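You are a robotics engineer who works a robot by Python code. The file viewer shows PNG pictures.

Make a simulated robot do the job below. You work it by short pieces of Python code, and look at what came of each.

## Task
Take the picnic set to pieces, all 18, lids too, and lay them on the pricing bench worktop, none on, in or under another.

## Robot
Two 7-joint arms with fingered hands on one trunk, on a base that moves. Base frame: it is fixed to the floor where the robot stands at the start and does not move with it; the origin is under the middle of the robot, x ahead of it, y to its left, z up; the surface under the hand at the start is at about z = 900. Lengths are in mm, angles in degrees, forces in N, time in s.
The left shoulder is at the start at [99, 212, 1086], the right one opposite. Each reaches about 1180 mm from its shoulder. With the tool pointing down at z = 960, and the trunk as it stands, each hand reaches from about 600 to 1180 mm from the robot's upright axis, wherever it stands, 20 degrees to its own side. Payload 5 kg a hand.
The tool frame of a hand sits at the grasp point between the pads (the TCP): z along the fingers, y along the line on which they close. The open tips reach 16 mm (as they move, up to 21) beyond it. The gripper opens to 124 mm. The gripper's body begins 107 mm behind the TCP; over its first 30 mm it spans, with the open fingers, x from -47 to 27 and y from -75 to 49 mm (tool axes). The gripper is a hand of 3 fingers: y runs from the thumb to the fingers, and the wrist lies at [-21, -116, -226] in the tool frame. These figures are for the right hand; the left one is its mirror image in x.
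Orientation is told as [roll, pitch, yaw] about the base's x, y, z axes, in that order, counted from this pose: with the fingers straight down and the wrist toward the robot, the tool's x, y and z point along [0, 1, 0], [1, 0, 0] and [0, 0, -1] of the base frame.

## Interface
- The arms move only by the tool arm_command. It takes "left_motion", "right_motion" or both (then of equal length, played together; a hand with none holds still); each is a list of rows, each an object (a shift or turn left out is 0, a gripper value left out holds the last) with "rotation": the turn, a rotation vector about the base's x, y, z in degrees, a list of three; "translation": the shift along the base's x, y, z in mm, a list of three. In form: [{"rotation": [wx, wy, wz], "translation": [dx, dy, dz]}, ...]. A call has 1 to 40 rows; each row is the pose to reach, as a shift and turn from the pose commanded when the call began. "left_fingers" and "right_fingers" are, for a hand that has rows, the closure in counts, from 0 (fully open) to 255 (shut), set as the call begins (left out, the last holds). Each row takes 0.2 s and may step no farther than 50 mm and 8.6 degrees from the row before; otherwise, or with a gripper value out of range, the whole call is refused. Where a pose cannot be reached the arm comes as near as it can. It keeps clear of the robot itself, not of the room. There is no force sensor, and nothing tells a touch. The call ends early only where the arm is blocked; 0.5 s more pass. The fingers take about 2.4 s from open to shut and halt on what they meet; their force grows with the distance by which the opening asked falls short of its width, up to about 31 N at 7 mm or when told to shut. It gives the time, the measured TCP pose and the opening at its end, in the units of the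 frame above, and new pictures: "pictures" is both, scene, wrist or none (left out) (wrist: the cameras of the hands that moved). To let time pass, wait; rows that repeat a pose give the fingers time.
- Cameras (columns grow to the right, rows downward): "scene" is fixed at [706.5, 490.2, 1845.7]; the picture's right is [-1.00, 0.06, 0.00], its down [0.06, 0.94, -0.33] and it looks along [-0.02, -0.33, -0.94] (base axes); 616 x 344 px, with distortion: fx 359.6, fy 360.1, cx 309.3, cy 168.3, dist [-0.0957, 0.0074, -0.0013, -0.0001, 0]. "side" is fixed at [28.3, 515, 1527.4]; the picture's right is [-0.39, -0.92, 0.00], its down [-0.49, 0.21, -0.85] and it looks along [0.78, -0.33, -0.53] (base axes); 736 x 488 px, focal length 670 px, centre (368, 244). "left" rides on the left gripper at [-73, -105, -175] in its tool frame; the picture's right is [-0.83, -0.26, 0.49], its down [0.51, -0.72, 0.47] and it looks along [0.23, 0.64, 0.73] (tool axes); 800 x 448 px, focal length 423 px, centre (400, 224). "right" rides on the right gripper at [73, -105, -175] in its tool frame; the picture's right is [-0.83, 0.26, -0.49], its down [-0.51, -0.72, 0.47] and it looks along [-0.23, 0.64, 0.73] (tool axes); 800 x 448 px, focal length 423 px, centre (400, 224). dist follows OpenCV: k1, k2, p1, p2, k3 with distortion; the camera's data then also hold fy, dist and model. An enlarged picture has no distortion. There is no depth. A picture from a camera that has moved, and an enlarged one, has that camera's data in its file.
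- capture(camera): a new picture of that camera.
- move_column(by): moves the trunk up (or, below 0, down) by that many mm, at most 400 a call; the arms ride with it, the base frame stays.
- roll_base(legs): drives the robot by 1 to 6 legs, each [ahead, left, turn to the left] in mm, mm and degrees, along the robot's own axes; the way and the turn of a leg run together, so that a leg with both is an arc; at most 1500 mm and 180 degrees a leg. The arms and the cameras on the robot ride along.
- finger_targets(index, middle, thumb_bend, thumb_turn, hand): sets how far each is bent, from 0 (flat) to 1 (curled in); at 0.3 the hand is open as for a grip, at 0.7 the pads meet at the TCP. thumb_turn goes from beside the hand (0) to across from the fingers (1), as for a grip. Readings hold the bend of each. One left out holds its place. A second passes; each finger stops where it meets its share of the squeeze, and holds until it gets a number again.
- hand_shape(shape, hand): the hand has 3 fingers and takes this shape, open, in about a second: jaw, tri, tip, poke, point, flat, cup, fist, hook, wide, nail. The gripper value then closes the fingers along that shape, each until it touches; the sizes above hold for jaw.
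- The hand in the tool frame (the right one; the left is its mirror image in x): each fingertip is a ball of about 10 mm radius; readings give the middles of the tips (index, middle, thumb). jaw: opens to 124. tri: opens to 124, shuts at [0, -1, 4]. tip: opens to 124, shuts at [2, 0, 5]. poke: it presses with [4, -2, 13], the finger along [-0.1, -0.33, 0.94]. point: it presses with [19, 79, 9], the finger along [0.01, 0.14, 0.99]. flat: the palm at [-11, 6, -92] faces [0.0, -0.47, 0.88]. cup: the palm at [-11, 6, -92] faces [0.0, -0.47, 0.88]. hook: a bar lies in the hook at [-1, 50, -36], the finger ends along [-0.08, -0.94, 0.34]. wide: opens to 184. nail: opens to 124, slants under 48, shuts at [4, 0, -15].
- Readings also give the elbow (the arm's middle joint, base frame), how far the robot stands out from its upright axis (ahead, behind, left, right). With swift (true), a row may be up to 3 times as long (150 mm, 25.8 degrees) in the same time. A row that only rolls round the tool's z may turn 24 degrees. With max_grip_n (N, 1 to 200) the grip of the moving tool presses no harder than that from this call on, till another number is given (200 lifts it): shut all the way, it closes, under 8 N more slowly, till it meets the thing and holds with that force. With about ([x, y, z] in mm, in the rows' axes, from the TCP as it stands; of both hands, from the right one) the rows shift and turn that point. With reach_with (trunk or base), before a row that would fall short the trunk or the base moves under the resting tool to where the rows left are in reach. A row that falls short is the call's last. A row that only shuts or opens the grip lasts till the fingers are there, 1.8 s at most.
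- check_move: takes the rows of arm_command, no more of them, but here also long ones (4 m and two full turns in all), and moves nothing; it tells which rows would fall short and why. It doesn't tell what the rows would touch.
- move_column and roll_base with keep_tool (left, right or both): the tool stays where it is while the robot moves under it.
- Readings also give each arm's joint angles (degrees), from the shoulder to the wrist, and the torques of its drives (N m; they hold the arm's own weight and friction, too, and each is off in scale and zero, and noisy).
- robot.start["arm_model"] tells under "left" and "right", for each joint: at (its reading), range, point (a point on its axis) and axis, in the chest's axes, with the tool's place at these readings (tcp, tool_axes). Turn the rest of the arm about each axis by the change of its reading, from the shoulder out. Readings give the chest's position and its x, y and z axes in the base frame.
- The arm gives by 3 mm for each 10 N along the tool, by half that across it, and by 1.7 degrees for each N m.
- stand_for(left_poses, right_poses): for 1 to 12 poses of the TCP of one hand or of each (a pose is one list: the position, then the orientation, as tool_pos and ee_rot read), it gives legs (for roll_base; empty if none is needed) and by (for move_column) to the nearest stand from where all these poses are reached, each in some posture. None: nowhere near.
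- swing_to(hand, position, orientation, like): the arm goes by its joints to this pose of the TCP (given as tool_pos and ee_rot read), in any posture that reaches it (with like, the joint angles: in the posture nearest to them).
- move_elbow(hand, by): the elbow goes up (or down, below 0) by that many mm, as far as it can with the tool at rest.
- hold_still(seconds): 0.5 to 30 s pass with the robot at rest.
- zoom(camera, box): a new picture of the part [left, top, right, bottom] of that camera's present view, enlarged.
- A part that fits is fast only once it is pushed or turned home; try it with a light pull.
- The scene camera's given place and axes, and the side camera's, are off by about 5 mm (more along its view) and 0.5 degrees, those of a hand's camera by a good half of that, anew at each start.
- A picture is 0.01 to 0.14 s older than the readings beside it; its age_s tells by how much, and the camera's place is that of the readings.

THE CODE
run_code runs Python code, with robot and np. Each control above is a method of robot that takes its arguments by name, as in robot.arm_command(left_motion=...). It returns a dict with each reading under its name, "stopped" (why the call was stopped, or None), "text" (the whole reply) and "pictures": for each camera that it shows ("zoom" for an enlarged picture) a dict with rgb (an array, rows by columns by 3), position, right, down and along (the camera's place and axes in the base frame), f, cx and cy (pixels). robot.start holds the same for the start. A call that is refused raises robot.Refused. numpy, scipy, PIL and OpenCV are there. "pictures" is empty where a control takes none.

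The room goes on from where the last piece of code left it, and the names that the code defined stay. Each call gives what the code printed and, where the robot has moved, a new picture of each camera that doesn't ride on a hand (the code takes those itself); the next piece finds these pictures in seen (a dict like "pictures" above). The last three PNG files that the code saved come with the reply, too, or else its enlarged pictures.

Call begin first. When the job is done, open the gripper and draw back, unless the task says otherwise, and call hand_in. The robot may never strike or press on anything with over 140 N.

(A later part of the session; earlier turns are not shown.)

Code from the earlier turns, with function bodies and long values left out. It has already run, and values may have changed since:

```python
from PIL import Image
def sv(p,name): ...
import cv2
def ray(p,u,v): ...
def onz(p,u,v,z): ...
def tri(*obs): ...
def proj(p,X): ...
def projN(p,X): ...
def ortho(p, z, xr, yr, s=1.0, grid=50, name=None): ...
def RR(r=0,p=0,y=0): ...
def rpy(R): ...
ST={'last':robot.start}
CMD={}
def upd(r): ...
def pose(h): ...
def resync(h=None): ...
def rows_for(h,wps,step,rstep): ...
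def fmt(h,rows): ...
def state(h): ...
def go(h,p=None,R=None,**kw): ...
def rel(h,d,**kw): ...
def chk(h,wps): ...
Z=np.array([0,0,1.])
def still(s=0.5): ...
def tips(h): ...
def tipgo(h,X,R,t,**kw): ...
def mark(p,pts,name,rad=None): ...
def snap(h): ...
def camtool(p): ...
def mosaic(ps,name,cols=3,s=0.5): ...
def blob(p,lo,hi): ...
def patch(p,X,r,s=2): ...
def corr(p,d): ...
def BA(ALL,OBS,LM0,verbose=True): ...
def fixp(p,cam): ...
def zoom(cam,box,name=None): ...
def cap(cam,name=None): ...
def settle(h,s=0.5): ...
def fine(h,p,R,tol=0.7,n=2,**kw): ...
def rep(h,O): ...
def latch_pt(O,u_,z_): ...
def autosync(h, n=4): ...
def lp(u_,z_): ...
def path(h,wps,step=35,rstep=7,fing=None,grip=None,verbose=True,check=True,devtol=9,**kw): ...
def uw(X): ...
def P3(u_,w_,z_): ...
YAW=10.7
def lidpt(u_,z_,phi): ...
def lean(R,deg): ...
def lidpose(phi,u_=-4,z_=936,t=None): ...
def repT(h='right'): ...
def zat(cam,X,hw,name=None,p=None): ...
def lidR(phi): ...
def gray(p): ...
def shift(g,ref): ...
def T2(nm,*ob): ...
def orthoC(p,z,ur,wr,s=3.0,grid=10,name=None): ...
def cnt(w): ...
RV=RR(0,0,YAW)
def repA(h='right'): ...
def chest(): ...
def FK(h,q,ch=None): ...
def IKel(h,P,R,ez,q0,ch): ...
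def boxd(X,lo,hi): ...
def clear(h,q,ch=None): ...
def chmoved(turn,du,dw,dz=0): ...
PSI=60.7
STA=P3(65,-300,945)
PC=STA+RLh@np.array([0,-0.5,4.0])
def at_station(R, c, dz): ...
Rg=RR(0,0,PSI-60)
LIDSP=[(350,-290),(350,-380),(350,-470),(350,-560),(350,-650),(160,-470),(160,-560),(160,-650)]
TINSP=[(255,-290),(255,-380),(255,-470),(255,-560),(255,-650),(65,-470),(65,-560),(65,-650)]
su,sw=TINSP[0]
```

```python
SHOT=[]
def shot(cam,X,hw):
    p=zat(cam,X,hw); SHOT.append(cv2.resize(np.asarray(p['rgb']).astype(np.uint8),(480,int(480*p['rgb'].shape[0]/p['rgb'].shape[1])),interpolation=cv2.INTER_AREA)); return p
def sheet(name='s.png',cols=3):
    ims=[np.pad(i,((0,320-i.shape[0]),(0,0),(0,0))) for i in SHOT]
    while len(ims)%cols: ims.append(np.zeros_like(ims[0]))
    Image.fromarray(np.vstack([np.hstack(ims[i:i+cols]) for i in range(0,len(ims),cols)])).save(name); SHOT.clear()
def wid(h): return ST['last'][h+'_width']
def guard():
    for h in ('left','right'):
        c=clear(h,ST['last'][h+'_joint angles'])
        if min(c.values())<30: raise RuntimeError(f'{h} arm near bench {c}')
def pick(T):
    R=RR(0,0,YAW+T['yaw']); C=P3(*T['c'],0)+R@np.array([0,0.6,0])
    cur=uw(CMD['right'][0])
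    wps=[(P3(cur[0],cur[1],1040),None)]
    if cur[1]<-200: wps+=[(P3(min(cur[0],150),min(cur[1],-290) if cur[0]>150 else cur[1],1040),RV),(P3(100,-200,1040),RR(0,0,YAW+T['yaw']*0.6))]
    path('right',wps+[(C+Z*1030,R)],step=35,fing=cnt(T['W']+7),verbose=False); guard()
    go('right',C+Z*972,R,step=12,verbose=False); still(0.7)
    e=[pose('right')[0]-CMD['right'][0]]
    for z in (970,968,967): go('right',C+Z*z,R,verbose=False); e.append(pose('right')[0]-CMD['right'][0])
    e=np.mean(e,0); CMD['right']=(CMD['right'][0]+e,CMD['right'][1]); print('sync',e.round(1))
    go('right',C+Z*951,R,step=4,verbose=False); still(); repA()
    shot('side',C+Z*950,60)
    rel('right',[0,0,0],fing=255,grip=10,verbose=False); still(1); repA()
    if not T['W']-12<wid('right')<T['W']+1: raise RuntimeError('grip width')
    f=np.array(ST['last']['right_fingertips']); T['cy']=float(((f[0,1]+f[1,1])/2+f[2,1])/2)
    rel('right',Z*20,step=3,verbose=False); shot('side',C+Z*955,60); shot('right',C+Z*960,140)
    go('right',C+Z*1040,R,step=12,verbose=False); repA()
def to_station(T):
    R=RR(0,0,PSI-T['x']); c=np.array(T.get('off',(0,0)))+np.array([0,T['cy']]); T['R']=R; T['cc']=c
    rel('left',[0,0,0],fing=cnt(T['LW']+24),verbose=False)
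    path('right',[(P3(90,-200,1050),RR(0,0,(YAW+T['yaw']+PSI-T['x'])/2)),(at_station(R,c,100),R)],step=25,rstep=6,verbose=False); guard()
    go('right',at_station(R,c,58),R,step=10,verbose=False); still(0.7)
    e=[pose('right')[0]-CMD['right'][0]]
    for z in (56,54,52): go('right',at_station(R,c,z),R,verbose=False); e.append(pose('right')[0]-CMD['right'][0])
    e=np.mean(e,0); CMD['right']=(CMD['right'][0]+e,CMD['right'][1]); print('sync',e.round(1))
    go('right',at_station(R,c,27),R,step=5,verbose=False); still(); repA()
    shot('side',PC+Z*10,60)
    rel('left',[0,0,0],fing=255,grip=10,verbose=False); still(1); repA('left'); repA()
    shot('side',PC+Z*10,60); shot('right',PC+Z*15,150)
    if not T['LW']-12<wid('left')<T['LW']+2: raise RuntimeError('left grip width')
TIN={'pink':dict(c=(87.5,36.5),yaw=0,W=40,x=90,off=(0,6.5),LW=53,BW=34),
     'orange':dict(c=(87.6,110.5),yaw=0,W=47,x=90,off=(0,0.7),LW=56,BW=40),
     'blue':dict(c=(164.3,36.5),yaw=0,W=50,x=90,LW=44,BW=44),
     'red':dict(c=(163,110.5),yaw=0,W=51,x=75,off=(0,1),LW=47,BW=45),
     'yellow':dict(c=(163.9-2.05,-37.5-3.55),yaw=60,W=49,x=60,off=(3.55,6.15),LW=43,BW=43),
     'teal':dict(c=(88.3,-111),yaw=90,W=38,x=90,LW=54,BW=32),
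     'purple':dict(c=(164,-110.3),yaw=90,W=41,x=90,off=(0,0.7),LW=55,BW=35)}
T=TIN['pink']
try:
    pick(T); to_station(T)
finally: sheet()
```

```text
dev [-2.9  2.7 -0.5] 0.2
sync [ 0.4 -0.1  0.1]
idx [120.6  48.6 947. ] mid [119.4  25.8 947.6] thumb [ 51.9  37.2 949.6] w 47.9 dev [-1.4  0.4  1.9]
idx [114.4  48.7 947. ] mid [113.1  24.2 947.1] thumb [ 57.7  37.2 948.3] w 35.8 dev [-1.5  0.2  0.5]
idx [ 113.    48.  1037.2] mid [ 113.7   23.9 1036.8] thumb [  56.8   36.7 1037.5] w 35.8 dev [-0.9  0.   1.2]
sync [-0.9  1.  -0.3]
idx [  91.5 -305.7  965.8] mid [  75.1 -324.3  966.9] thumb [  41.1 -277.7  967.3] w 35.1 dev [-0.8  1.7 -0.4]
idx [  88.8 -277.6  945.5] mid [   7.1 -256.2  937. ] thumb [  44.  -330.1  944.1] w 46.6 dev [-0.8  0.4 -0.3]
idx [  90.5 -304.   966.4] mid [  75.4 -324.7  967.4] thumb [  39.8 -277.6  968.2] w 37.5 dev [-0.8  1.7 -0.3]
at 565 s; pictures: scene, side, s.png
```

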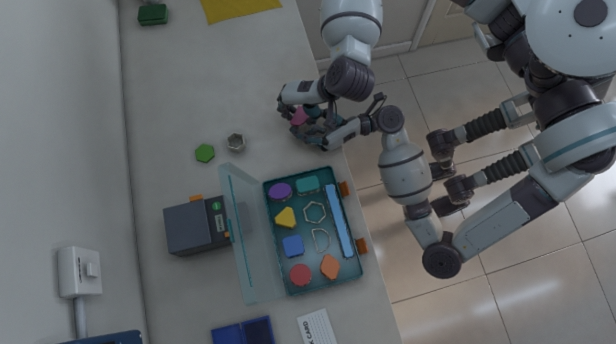

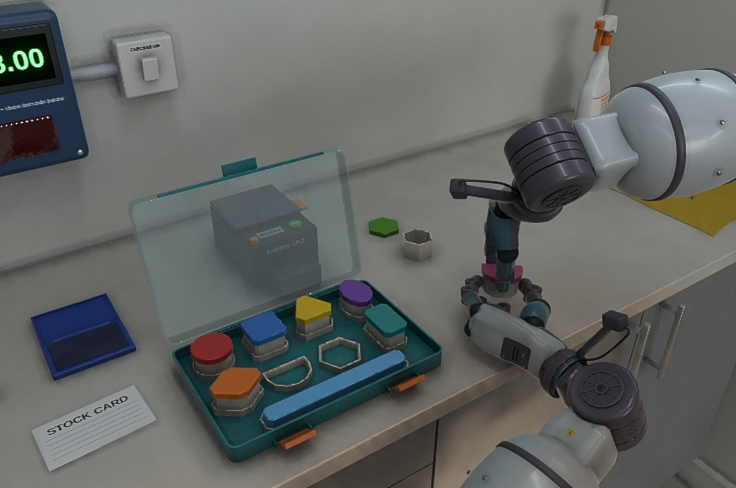

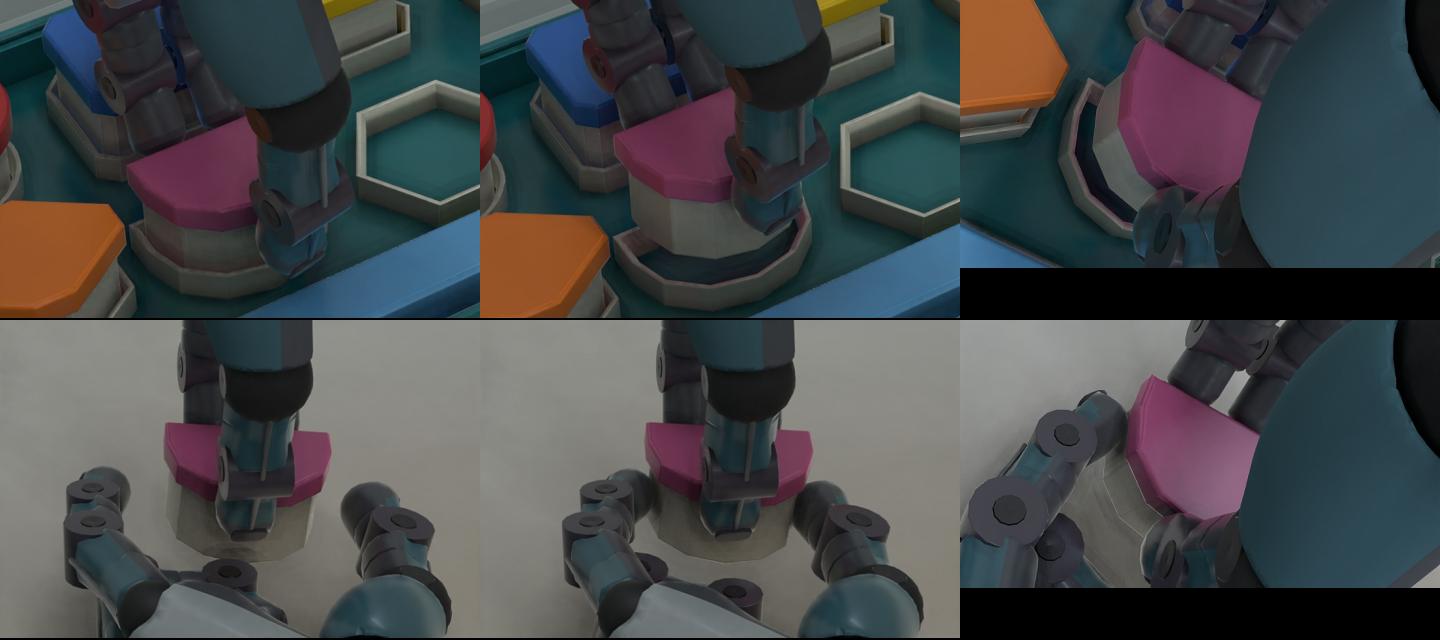

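```python
def pull(T,g=19):
    rel('left',[0,0,0],fing=255,grip=g,verbose=False); rel('right',[0,0,0],fing=255,grip=g,verbose=False)
    w0=(wid('left'),wid('right')); log=[]
    for i in range(5):
        rel('right',Z*3,step=1,verbose=False); log.append((round(float(pose('right')[0][2]-CMD['right'][0][2]),1),round(float(pose('left')[0][2]-CMD['left'][0][2]),1)))
    print('pull',log,w0,(wid('left'),wid('right')))
    shot('side',PC+Z*15,60); shot('left',PC+Z*15,150)
    if abs(wid('left')-w0[0])>4 or abs(wid('right')-w0[1])>4 or log[-1][0]<-2.5 or log[-1][1]>2.5: raise RuntimeError('pull failed')
    rel('right',Z*12,step=4,verbose=False)
    rel('left',[0,0,0],fing=255,grip=10,verbose=False)
    rel('right',Z*40,step=10,verbose=False)
    T['open_s']=shot('side',PC+Z*15,60)
def carry(su,sw,zlow):
    path('right',[(P3(120,-340,1035),RV if False else None),(P3((su+120)/2,(sw-340)/2,1030),RV),(P3(su,sw,1010),RV)],step=25,rstep=6,verbose=False); guard()
    go('right',P3(su,sw,zlow+14),RV,step=12,verbose=False); still(0.5)
    e=[pose('right')[0]-CMD['right'][0]]
    for z in (10,7,5): go('right',P3(su,sw,zlow+z),RV,verbose=False); e.append(pose('right')[0]-CMD['right'][0])
    e=np.mean(e,0); print('dev',e.round(1))
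    go('right',P3(su,sw,zlow-e[2]),RV,step=2,verbose=False); repA()
def lay_lid(T,k):
    su,sw=LIDSP[k]; carry(su,sw,916.8)
    if wid('right')<T['W']-14: raise RuntimeError('lid lost')
    rel('right',[0,0,0],fing=cnt(T['W']+10),verbose=False); still(0.8)
    rel('right',Z*18,step=6,verbose=False); rel('right',Z*80,step=25,verbose=False)
    shot('side',P3(su,sw,910),45)
try:
    pull(T); lay_lid(T,1); shot('scene',PC+Z*15,30); shot('left',PC+Z*15,150)
finally: sheet()
```

```text
pull [(-0.3, 0.9), (-1.4, 3.9), (1.5, -0.5), (-0.3, -0.2), (-0.2, -0.2)] (45.7, 34.8) (45.8, 34.9)
dev [-0.5  0.1  0.8]
idx [ 376.3 -367.5  911.7] mid [ 377.2 -391.4  912. ] thumb [ 322.5 -378.8  914. ] w 34.2 dev [0.5 0.4 0.9]
at 587 s; pictures: scene, side, s.png
```

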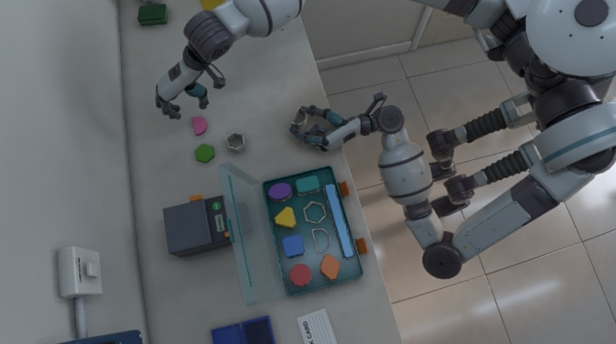

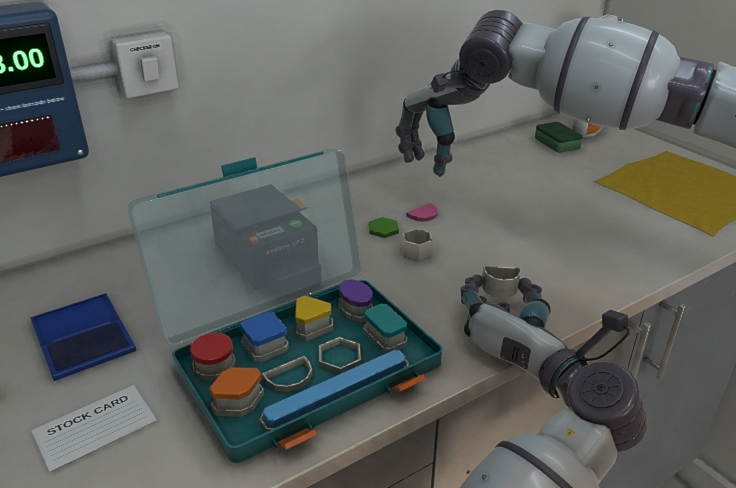

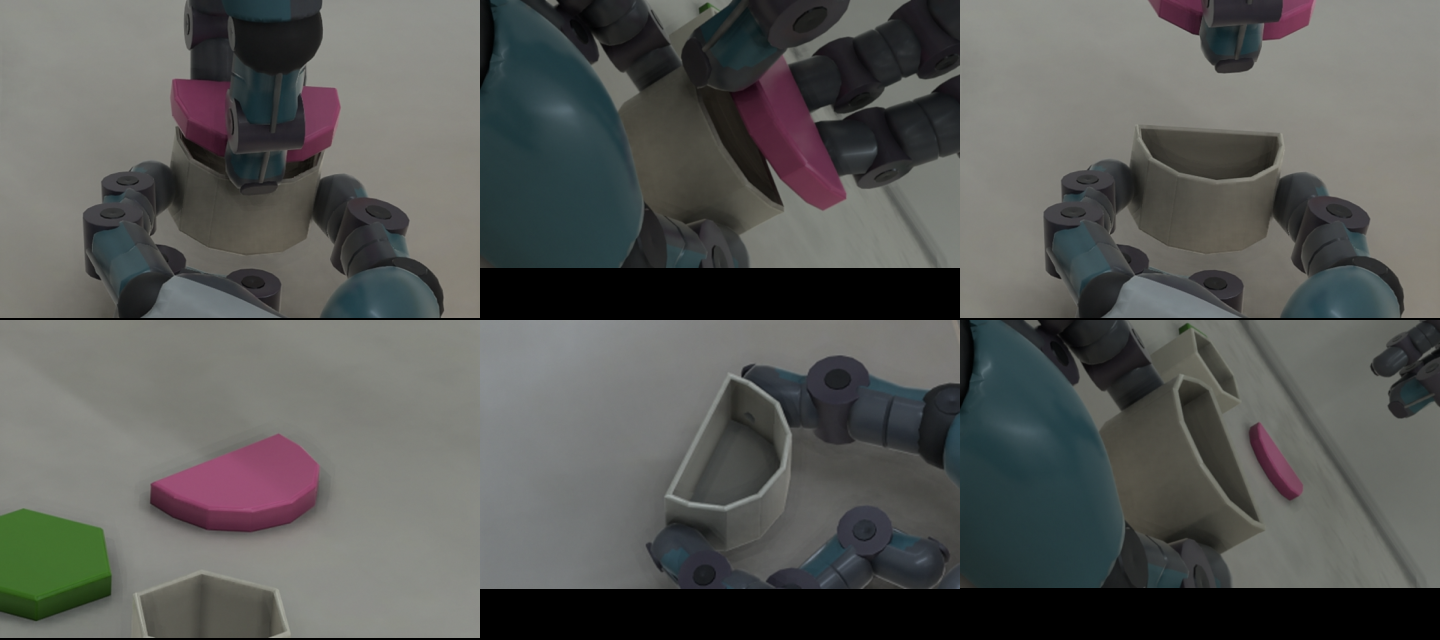

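```python
s=zat('side',PC+Z*15,40,'z1.png'); c=zat('scene',PC+Z*15,24,'z2.png'); l=zat('left',PC+Z*15,150,'z3.png')
```

```text
at 587 s; pictures: z1.png, z2.png, z3.png
```

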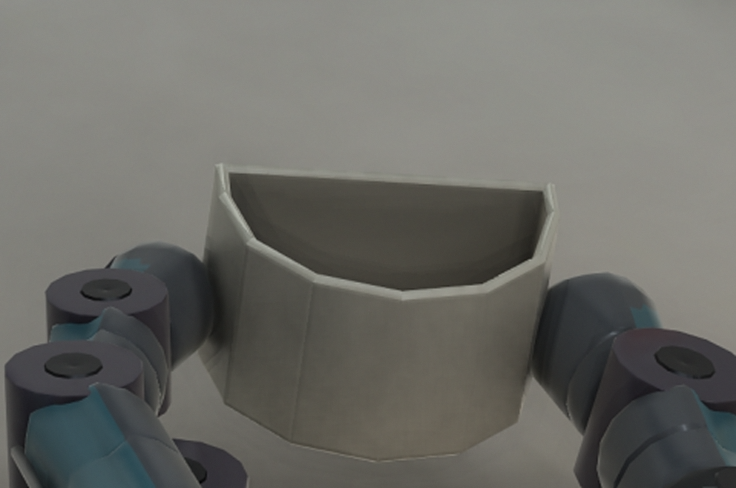

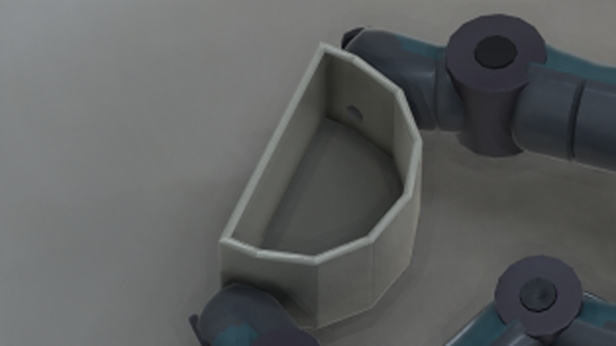

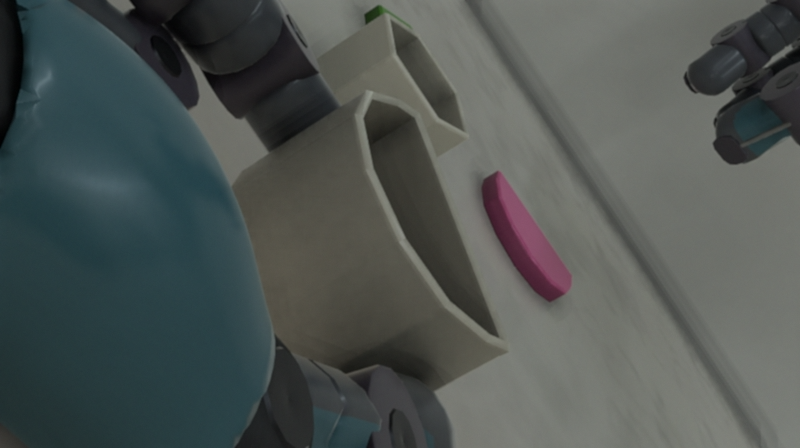

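```python
Rq=T['R']
def loc(X): return (np.array([Rq[:,0],Rq[:,1],Z])@(np.array(X)-PC)).round(1)
for nm,ob in [('cornerL',[(s,220,166),(c,222,240),(l,417,117)]),('cornerR',[(s,552,187),(c,324,46),(l,505,350)]),('apex',[(s,404,296),(c,409,196),(l,402,243)])]:
    X,e=tri(*ob); print(nm,loc(X),e)
```

```text
cornerL [24.4  7.1 23.7] [0.4, 0.7, 0.4]
cornerR [-28.3   8.1  23. ] [0.6, 0.8, 0.2]
apex [ -7.4 -19.3  18.7] [3.1, 5.2, 6.8]
at 587 s; pictures: none, as the robot has not moved
```

```python
X,e=tri((s,404,296),(c,409,196)); print(loc(X),e)
X,e=tri((s,404,296),(c,409,196),(l,369,172)); print(loc(X),e)
```

```text
[ -3.1 -24.7  22.5] [0.6, 0.6]
[ -2.9 -24.9  23. ] [0.6, 0.6, 0.2]
at 587 s; pictures: none, as the robot has not moved
```

```python
def retake(T,adj=(0,0)):
    R=T['R']; c=T['cc']-np.array([0,T['cy']+0.6])-np.array(adj)
    cur=uw(CMD['right'][0])
    path('right',[(P3(cur[0],cur[1],1030),None),(P3((cur[0]+100)/2,(cur[1]-320)/2,1040),RR(0,0,(YAW+PSI-T['x'])/2)),(at_station(R,c,85),R)],step=30,rstep=6,fing=cnt(T['BW']+13),verbose=False); guard()
    go('right',at_station(R,c,50),R,step=10,verbose=False); still(0.7)
    e=[pose('right')[0]-CMD['right'][0]]
    for z in (48,46,44): go('right',at_station(R,c,z),R,verbose=False); e.append(pose('right')[0]-CMD['right'][0])
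    e=np.mean(e,0); CMD['right']=(CMD['right'][0]+e,CMD['right'][1]); print('sync',e.round(1))
    go('right',at_station(R,c,21),R,step=5,verbose=False); still(); repA()
    shot('side',PC+Z*10,60)
    rel('right',[0,0,0],fing=255,grip=8,verbose=False); still(1); repA(); repA('left')
    shot('right',PC+Z*15,150)
    if not T['BW']-11<wid('right')<T['BW']+2: raise RuntimeError('retake width')
    rel('left',[0,0,0],fing=cnt(T['LW']+28),verbose=False); still(0.7)
    shot('side',PC+Z*10,60)
    if not T['BW']-11<wid('right')<T['BW']+2: raise RuntimeError('tin lost')
    rel('right',Z*62,step=8,verbose=False)
def lay_tin(T,k):
    su,sw=TINSP[k]; carry(su,sw,930.8)
    if wid('right')<T['BW']-12: raise RuntimeError('tin lost')
    shot('side',P3(su,sw,920),45)
    rel('right',[0,0,0],fing=cnt(T['BW']+15),verbose=False); still(0.8)
    rel('right',Z*24,step=6,verbose=False); rel('right',Z*70,step=25,verbose=False)
    shot('side',P3(su,sw,920),45)
try:
    retake(T,adj=(-1.5,0)); lay_tin(T,1)
finally: sheet()
```

```text
sync [-0.5 -0.3  0. ]
idx [  95.  -311.7  960.2] mid [  79.5 -329.9  959.5] thumb [  36.6 -278.   962. ] w 46.9 dev [-0.2  0.6 -0.8]
idx [  87.  -304.   959.9] mid [  71.7 -324.7  960.2] thumb [  40.8 -282.6  961.2] w 29.7 dev [-0.1  0.5 -0.9]
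idx [  88.9 -277.8  945.9] mid [   7.5 -253.4  936.3] thumb [  44.4 -328.8  944.4] w 45.5 dev [-0.3  2.4 -0.1]
dev [-0.5 -0.2  0.2]
idx [ 277.5 -368.7  926.3] mid [ 278.7 -392.7  926.9] thumb [ 228.6 -381.4  928.4] w 27.5 dev [ 0.5 -0.3  1.3]
at 614 s; pictures: scene, side, s.png
```

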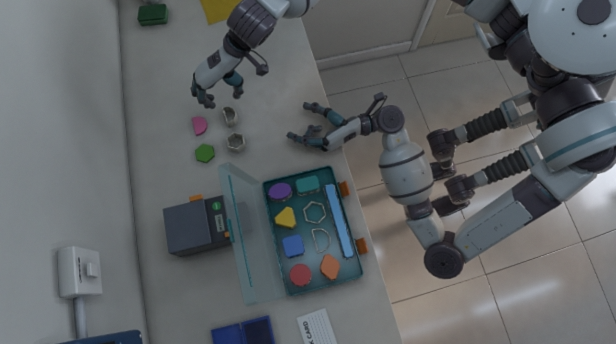

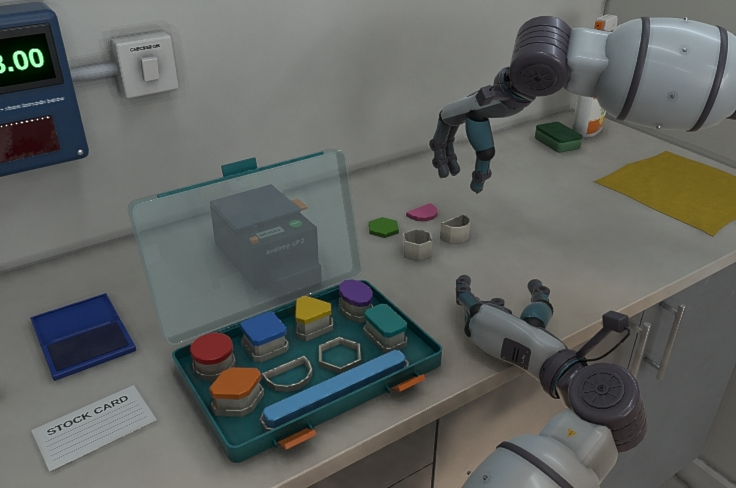

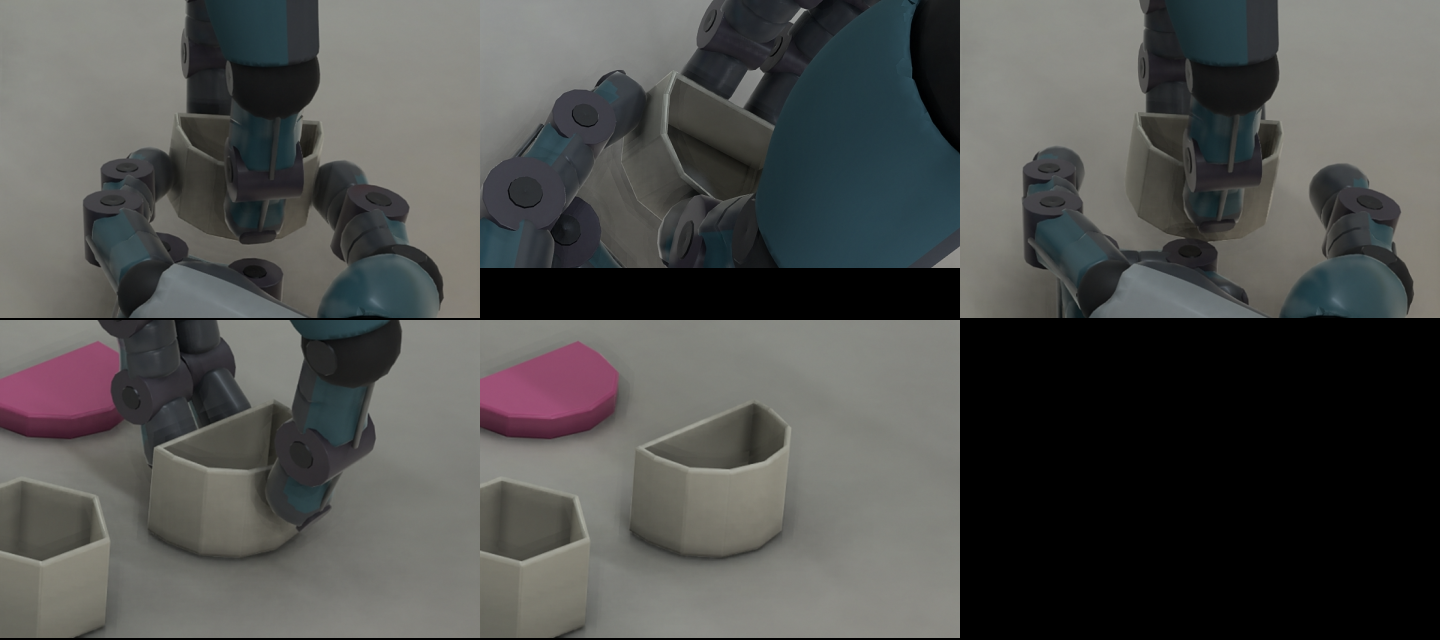

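```python
T=TIN['orange']
try:
    pick(T); to_station(T)
finally: sheet()
```

```text
sync [-1.1 -0.6  0.6]
idx [126.1 121.5 947.2] mid [125.2  96.9 948.3] thumb [ 50.6 109.5 948.2] w 53.7 dev [ 0.7 -0.3  1.1]
idx [120.5 123.1 946.8] mid [119.4  97.2 947.7] thumb [ 57.5 111.6 948.1] w 41.7 dev [0.4 0.1 0.1]
idx [ 121.7  123.3 1035.2] mid [ 120.5   97.4 1035.9] thumb [  58.7  111.8 1036.7] w 41.7 dev [ 1.5  0.5 -0.5]
sync [ 2.   0.4 -0.4]
idx [  98.8 -313.2  966.9] mid [  81.3 -332.4  967.6] thumb [  43.3 -283.   968. ] w 41.7 dev [-0.9 -0.3 -0.6]
idx [  89.6 -276.3  944.2] mid [   6.6 -257.1  935.2] thumb [  42.3 -330.9  943.6] w 51.5 dev [-1.3  0.4 -0.7]
idx [  97.3 -311.5  965.9] mid [  80.4 -332.1  966.7] thumb [  43.1 -283.1  968.2] w 41.7 dev [-1.1 -0.4 -0.4]
at 644 s; pictures: scene, side, s.png
```

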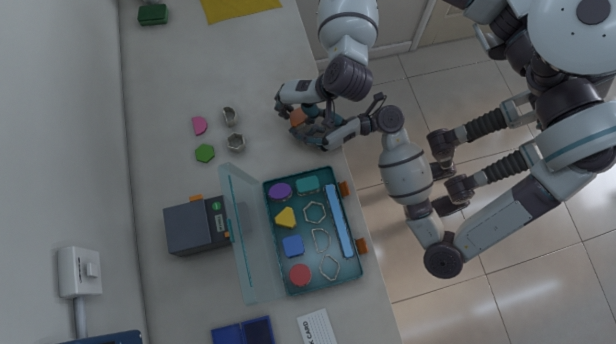

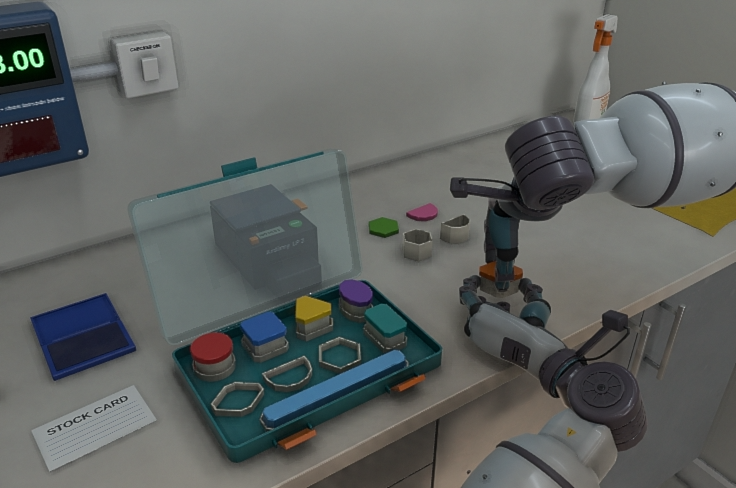

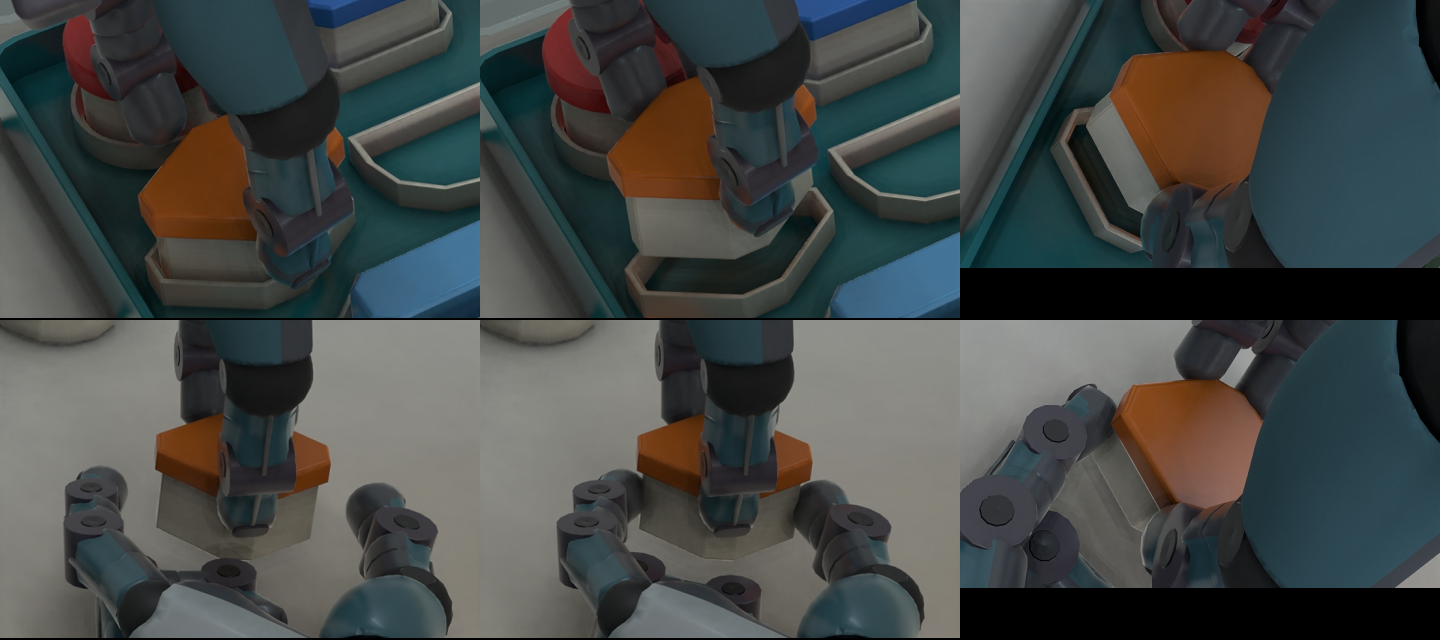

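```python
try:
    pull(T); lay_lid(T,2); shot('scene',PC+Z*15,30); shot('left',PC+Z*15,150)
finally: sheet()
```

```text
pull [(-2.5, 1.0), (1.0, -0.1), (0.1, -0.3), (-0.5, 0.2), (0.5, 0.1)] (49.4, 40.5) (49.2, 39.0)
dev [0.  0.7 1.1]
idx [ 379.6 -456.6  912.4] mid [ 378.7 -483.2  913.2] thumb [ 319.8 -468.2  914. ] w 39.0 dev [-0.3  0.3  2.1]
at 666 s; pictures: scene, side, s.png
```

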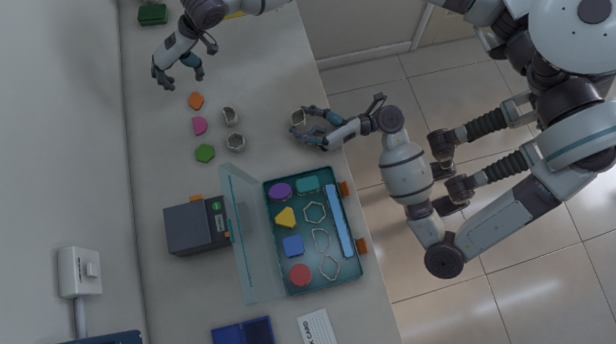

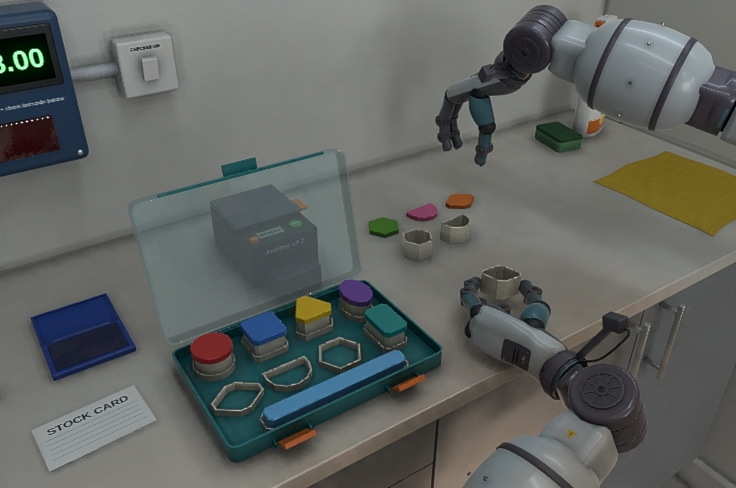

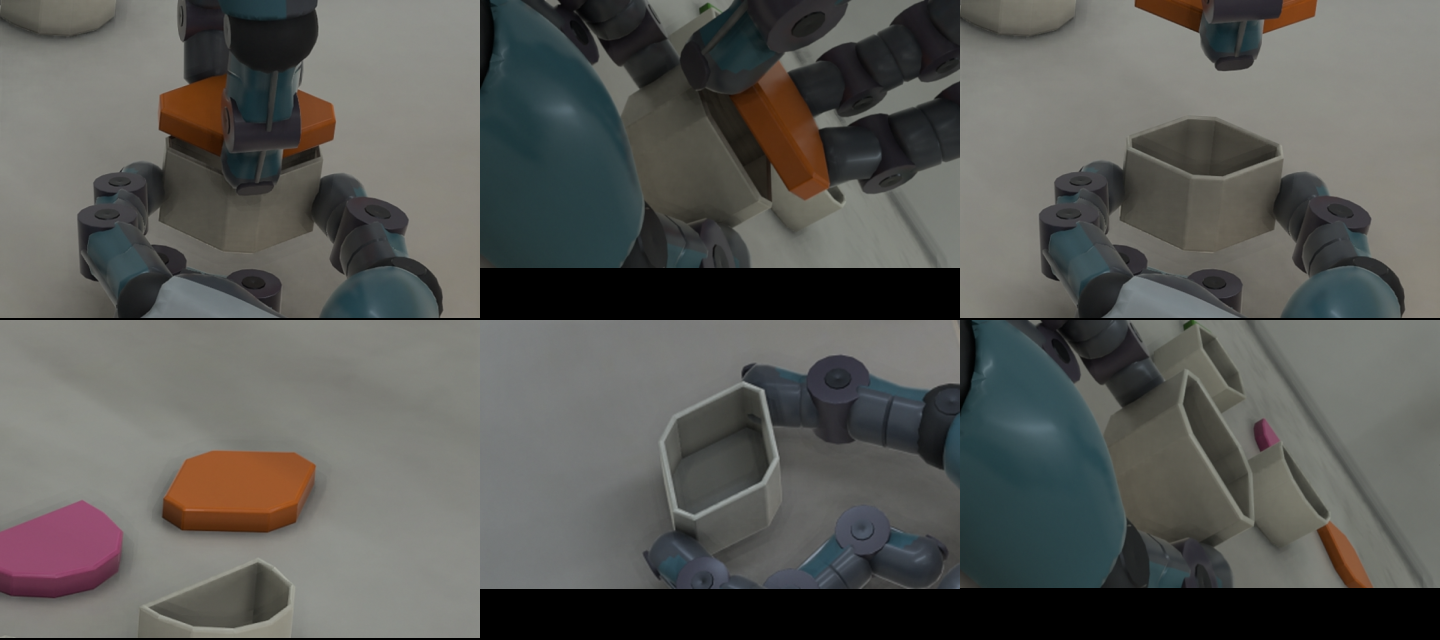

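```python
try:
    retake(T); lay_tin(T,2)
finally: sheet('s1.png')
T=TIN['blue']
try:
    pick(T); to_station(T)
finally: sheet('s2.png')
```

```text
sync [-0.3 -0.2  0.6]
idx [ 102.7 -314.6  961.2] mid [  87.  -334.4  961. ] thumb [  39.6 -277.7  961.8] w 51.3 dev [-0.4  1.3  0.4]
idx [  95.8 -309.3  961. ] mid [  80.3 -328.4  961.4] thumb [  45.1 -282.6  962. ] w 33.6 dev [-0.4  1.3  0.4]
idx [  90.1 -277.8  944.6] mid [   7.2 -256.   937.4] thumb [  44.2 -331.   944.7] w 48.9 dev [-0.1 -0.3  0.3]
dev [-0.9 -0.4  0.1]
idx [ 281.2 -456.5  928.5] mid [ 281.3 -480.8  926.6] thumb [ 225.4 -468.3  927.7] w 33.3 dev [-0.5  0.9  1. ]
sync [-0.4  0.9  0. ]
idx [202.7  48.  946. ] mid [203.7  24.6 945.5] thumb [124.4  35.9 946.5] w 56.7 dev [ 0.1 -0.3 -0.3]
idx [196.8  48.3 945.7] mid [196.7  24.1 946. ] thumb [131.7  36.6 947.1] w 45.1 dev [ 0.1 -0.3 -0.4]
idx [ 196.    49.5 1033.8] mid [ 195.9   25.3 1034.1] thumb [ 130.4   36.  1035.3] w 45.1 dev [-0.9  0.7 -1.3]
sync [-0.6 -0.  -0.8]
idx [ 101.3 -315.1  969.4] mid [  85.4 -333.6  969.1] thumb [  41.6 -283.   970.3] w 45.5 dev [ 0.5 -0.5  1.9]
idx [  85.2 -282.3  946. ] mid [   7.7 -255.2  937.6] thumb [  47.1 -327.1  944.8] w 37.7 dev [-0.8  0.2  0.4]
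idx [ 101.3 -315.2  969.4] mid [  85.4 -333.7  969.1] thumb [  41.6 -283.1  970.3] w 45.7 dev [ 0.5 -0.6  1.9]
at 726 s; pictures: scene, side, s1.png, s2.png
```

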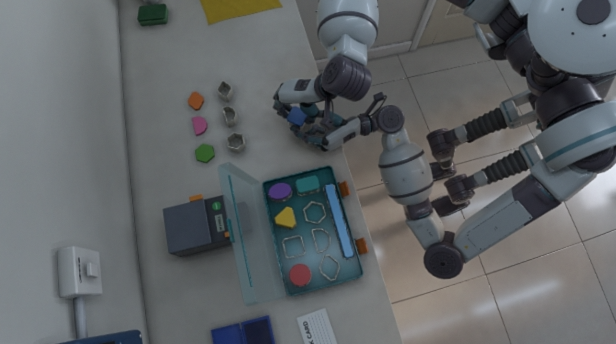

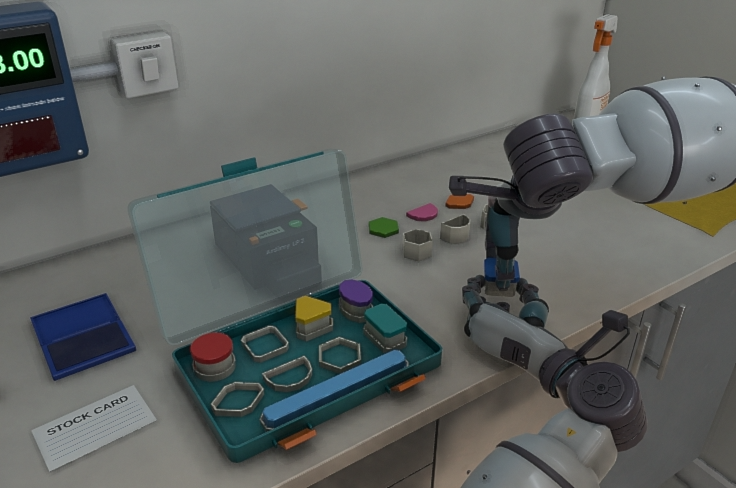

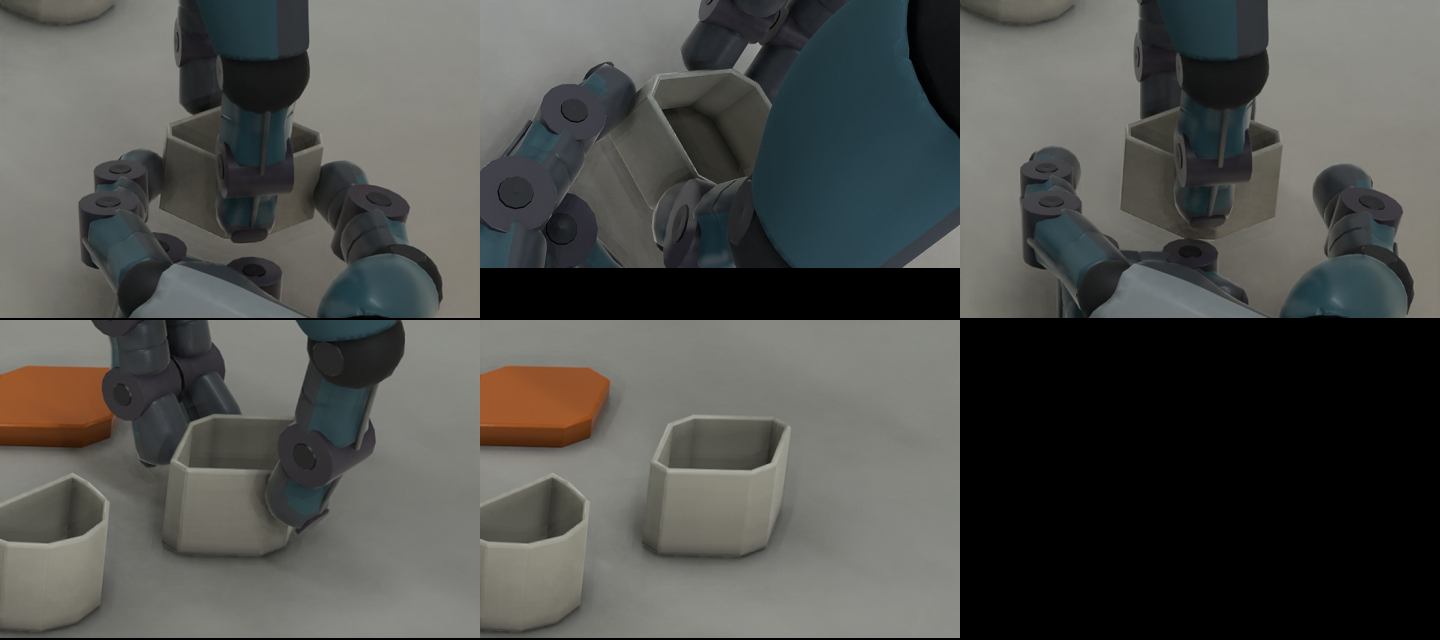

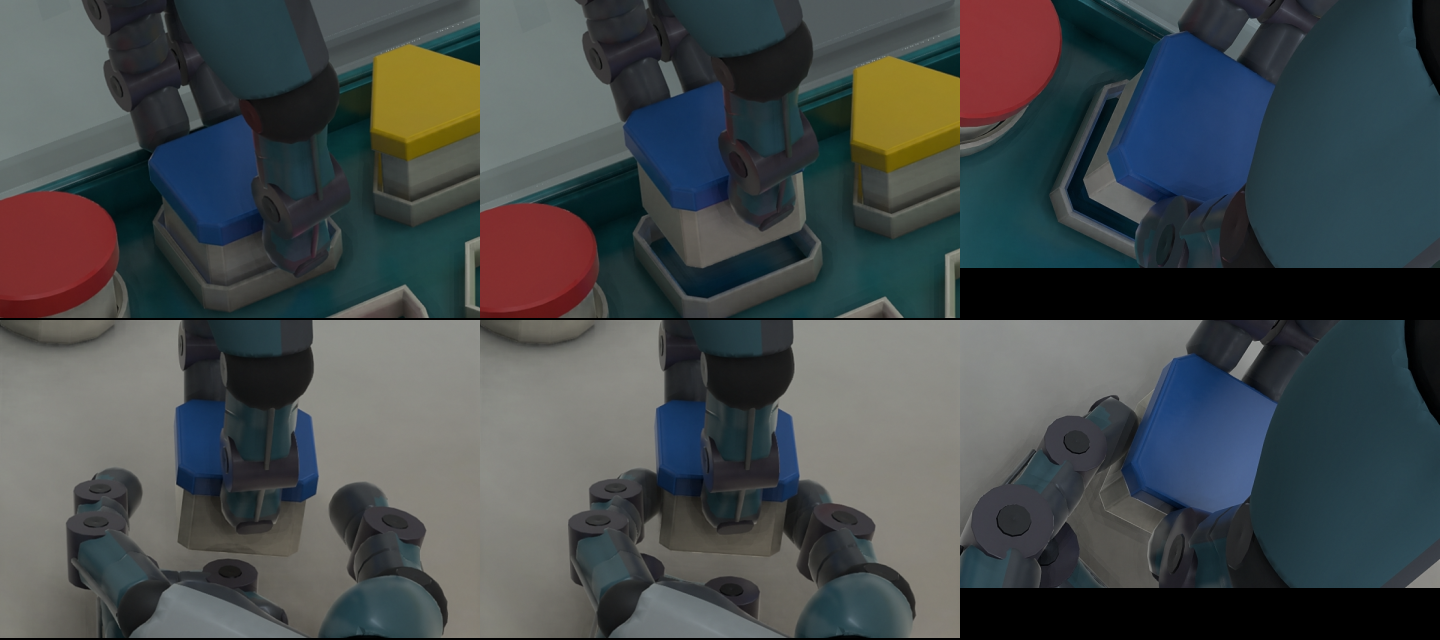

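```python
try:
    pull(T); lay_lid(T,3); shot('scene',PC+Z*15,30); shot('left',PC+Z*15,150)
finally: sheet()
```

```text
pull [(-0.8, 0.5), (-0.3, 2.3), (0.3, -0.5), (0.2, -0.1), (-1.2, -0.1)] (34.9, 44.4) (35.3, 44.3)
dev [ 1.4 -0.9 -0.1]
idx [ 381.8 -548.1  913.7] mid [ 382.  -571.5  911.8] thumb [ 317.5 -560.6  913.6] w 44.3 dev [0.7 0.4 0.3]
at 748 s; pictures: scene, side, s.png
```

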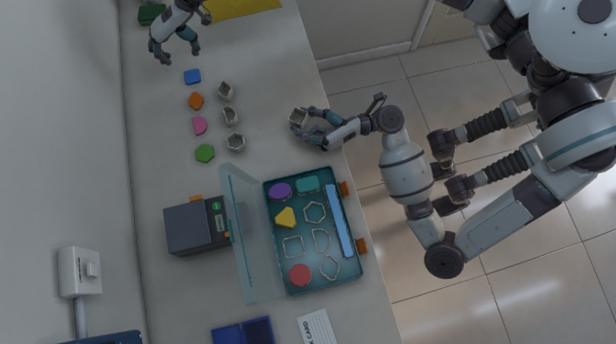

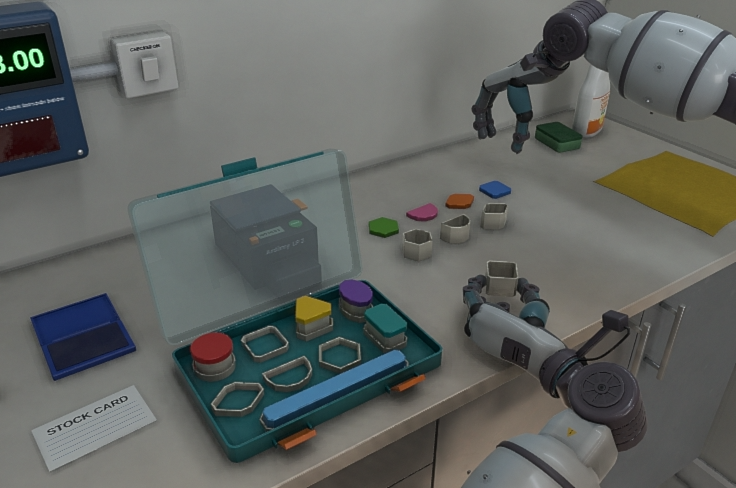

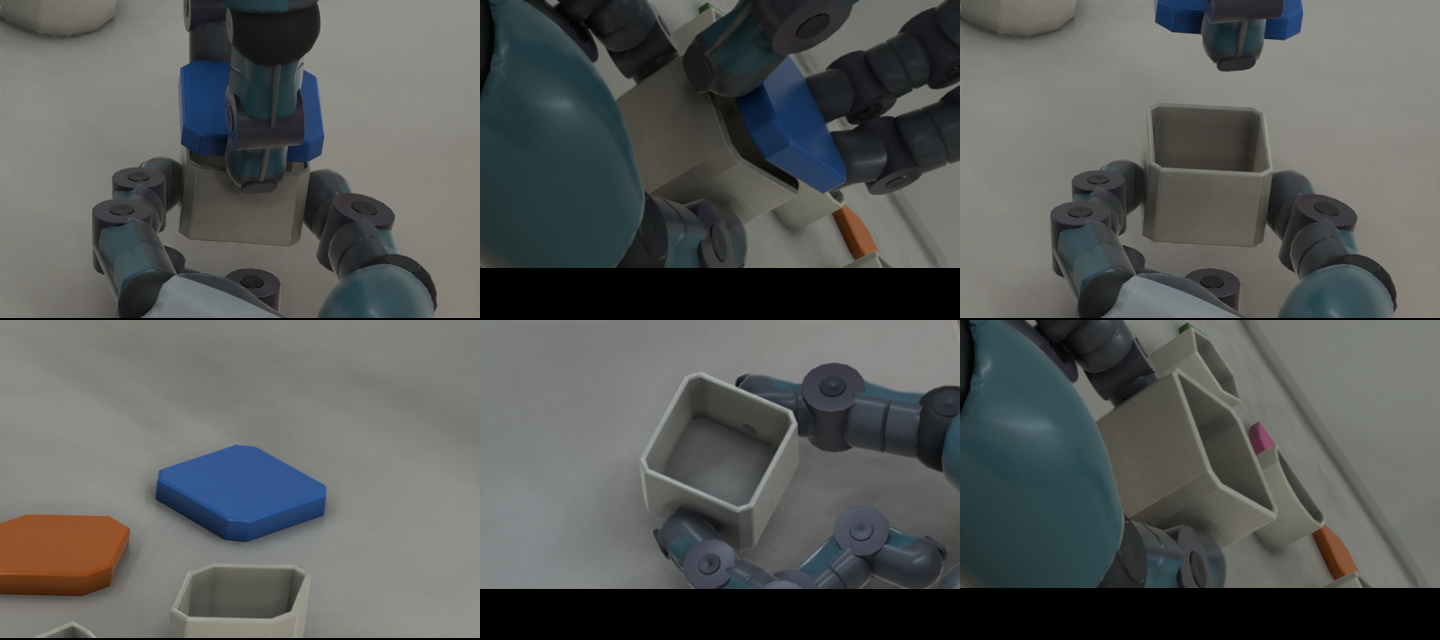

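```python
def lay_tin(T,k,dz=0):
    su,sw=TINSP[k]; carry(su,sw,930.8-dz)
    if wid('right')<T['BW']-12: raise RuntimeError('tin lost')
    shot('side',P3(su,sw,920),45)
    rel('right',[0,0,0],fing=cnt(T['BW']+15),verbose=False); still(0.8)
    rel('right',Z*24,step=6,verbose=False); rel('right',Z*70,step=25,verbose=False)
    shot('side',P3(su,sw,920),45)
try:
    retake(T); lay_tin(T,3,2.0)
finally: sheet('s1.png')
T=TIN['red']
try:
    pick(T); to_station(T)
finally: sheet('s2.png')
```

```text
sync [ 0.8  0.5 -0.5]
idx [ 105.4 -317.9  959.7] mid [  90.  -336.6  959.6] thumb [  37.1 -276.9  961.2] w 57.6 dev [-0.6  0.3 -0.5]
idx [  99.5 -313.3  960.9] mid [  82.7 -331.5  960.1] thumb [  44.8 -283.6  961.8] w 41.1 dev [-0.5  0.2 -0.6]
idx [  84.3 -283.2  947.2] mid [   7.3 -255.6  938.4] thumb [  45.2 -327.5  946. ] w 38.0 dev [-1.2 -0.4  1.2]
dev [-0.3 -1.   0.9]
idx [ 284.3 -548.9  926.9] mid [ 282.1 -574.1  925.5] thumb [ 222.3 -561.4  926.1] w 39.4 dev [-1.5 -1.5  3.1]
sync [ 0.3 -1.2  0.8]
idx [201.7 123.4 946.3] mid [201.8  98.5 946.3] thumb [122.3 111.8 947. ] w 58.0 dev [-1.2  0.9  0.1]
idx [194.7 122.8 945.9] mid [194.1  98.3 946.1] thumb [129.2 111.3 947.5] w 45.5 dev [-1.   0.9  0.1]
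idx [ 194.8  122.6 1035.9] mid [ 194.6   98.2 1036.1] thumb [ 128.   112.4 1037.4] w 45.5 dev [-0.9  0.7  1.1]
sync [0.3 0.1 0.4]
idx [ 101.7 -303.4  967. ] mid [  90.7 -325.7  966.5] thumb [  34.6 -287.4  967.8] w 45.2 dev [-1.2  1.  -0.8]
idx [  85.7 -281.7  946.1] mid [   7.2 -256.5  938.4] thumb [  45.8 -328.2  945.6] w 39.2 dev [-0.8 -0.4  1.1]
idx [ 101.6 -303.5  967.1] mid [  90.6 -325.8  966.6] thumb [  36.7 -286.3  967.8] w 45.6 dev [-1.3  0.9 -0.7]
at 808 s; pictures: scene, side, s1.png, s2.png
```

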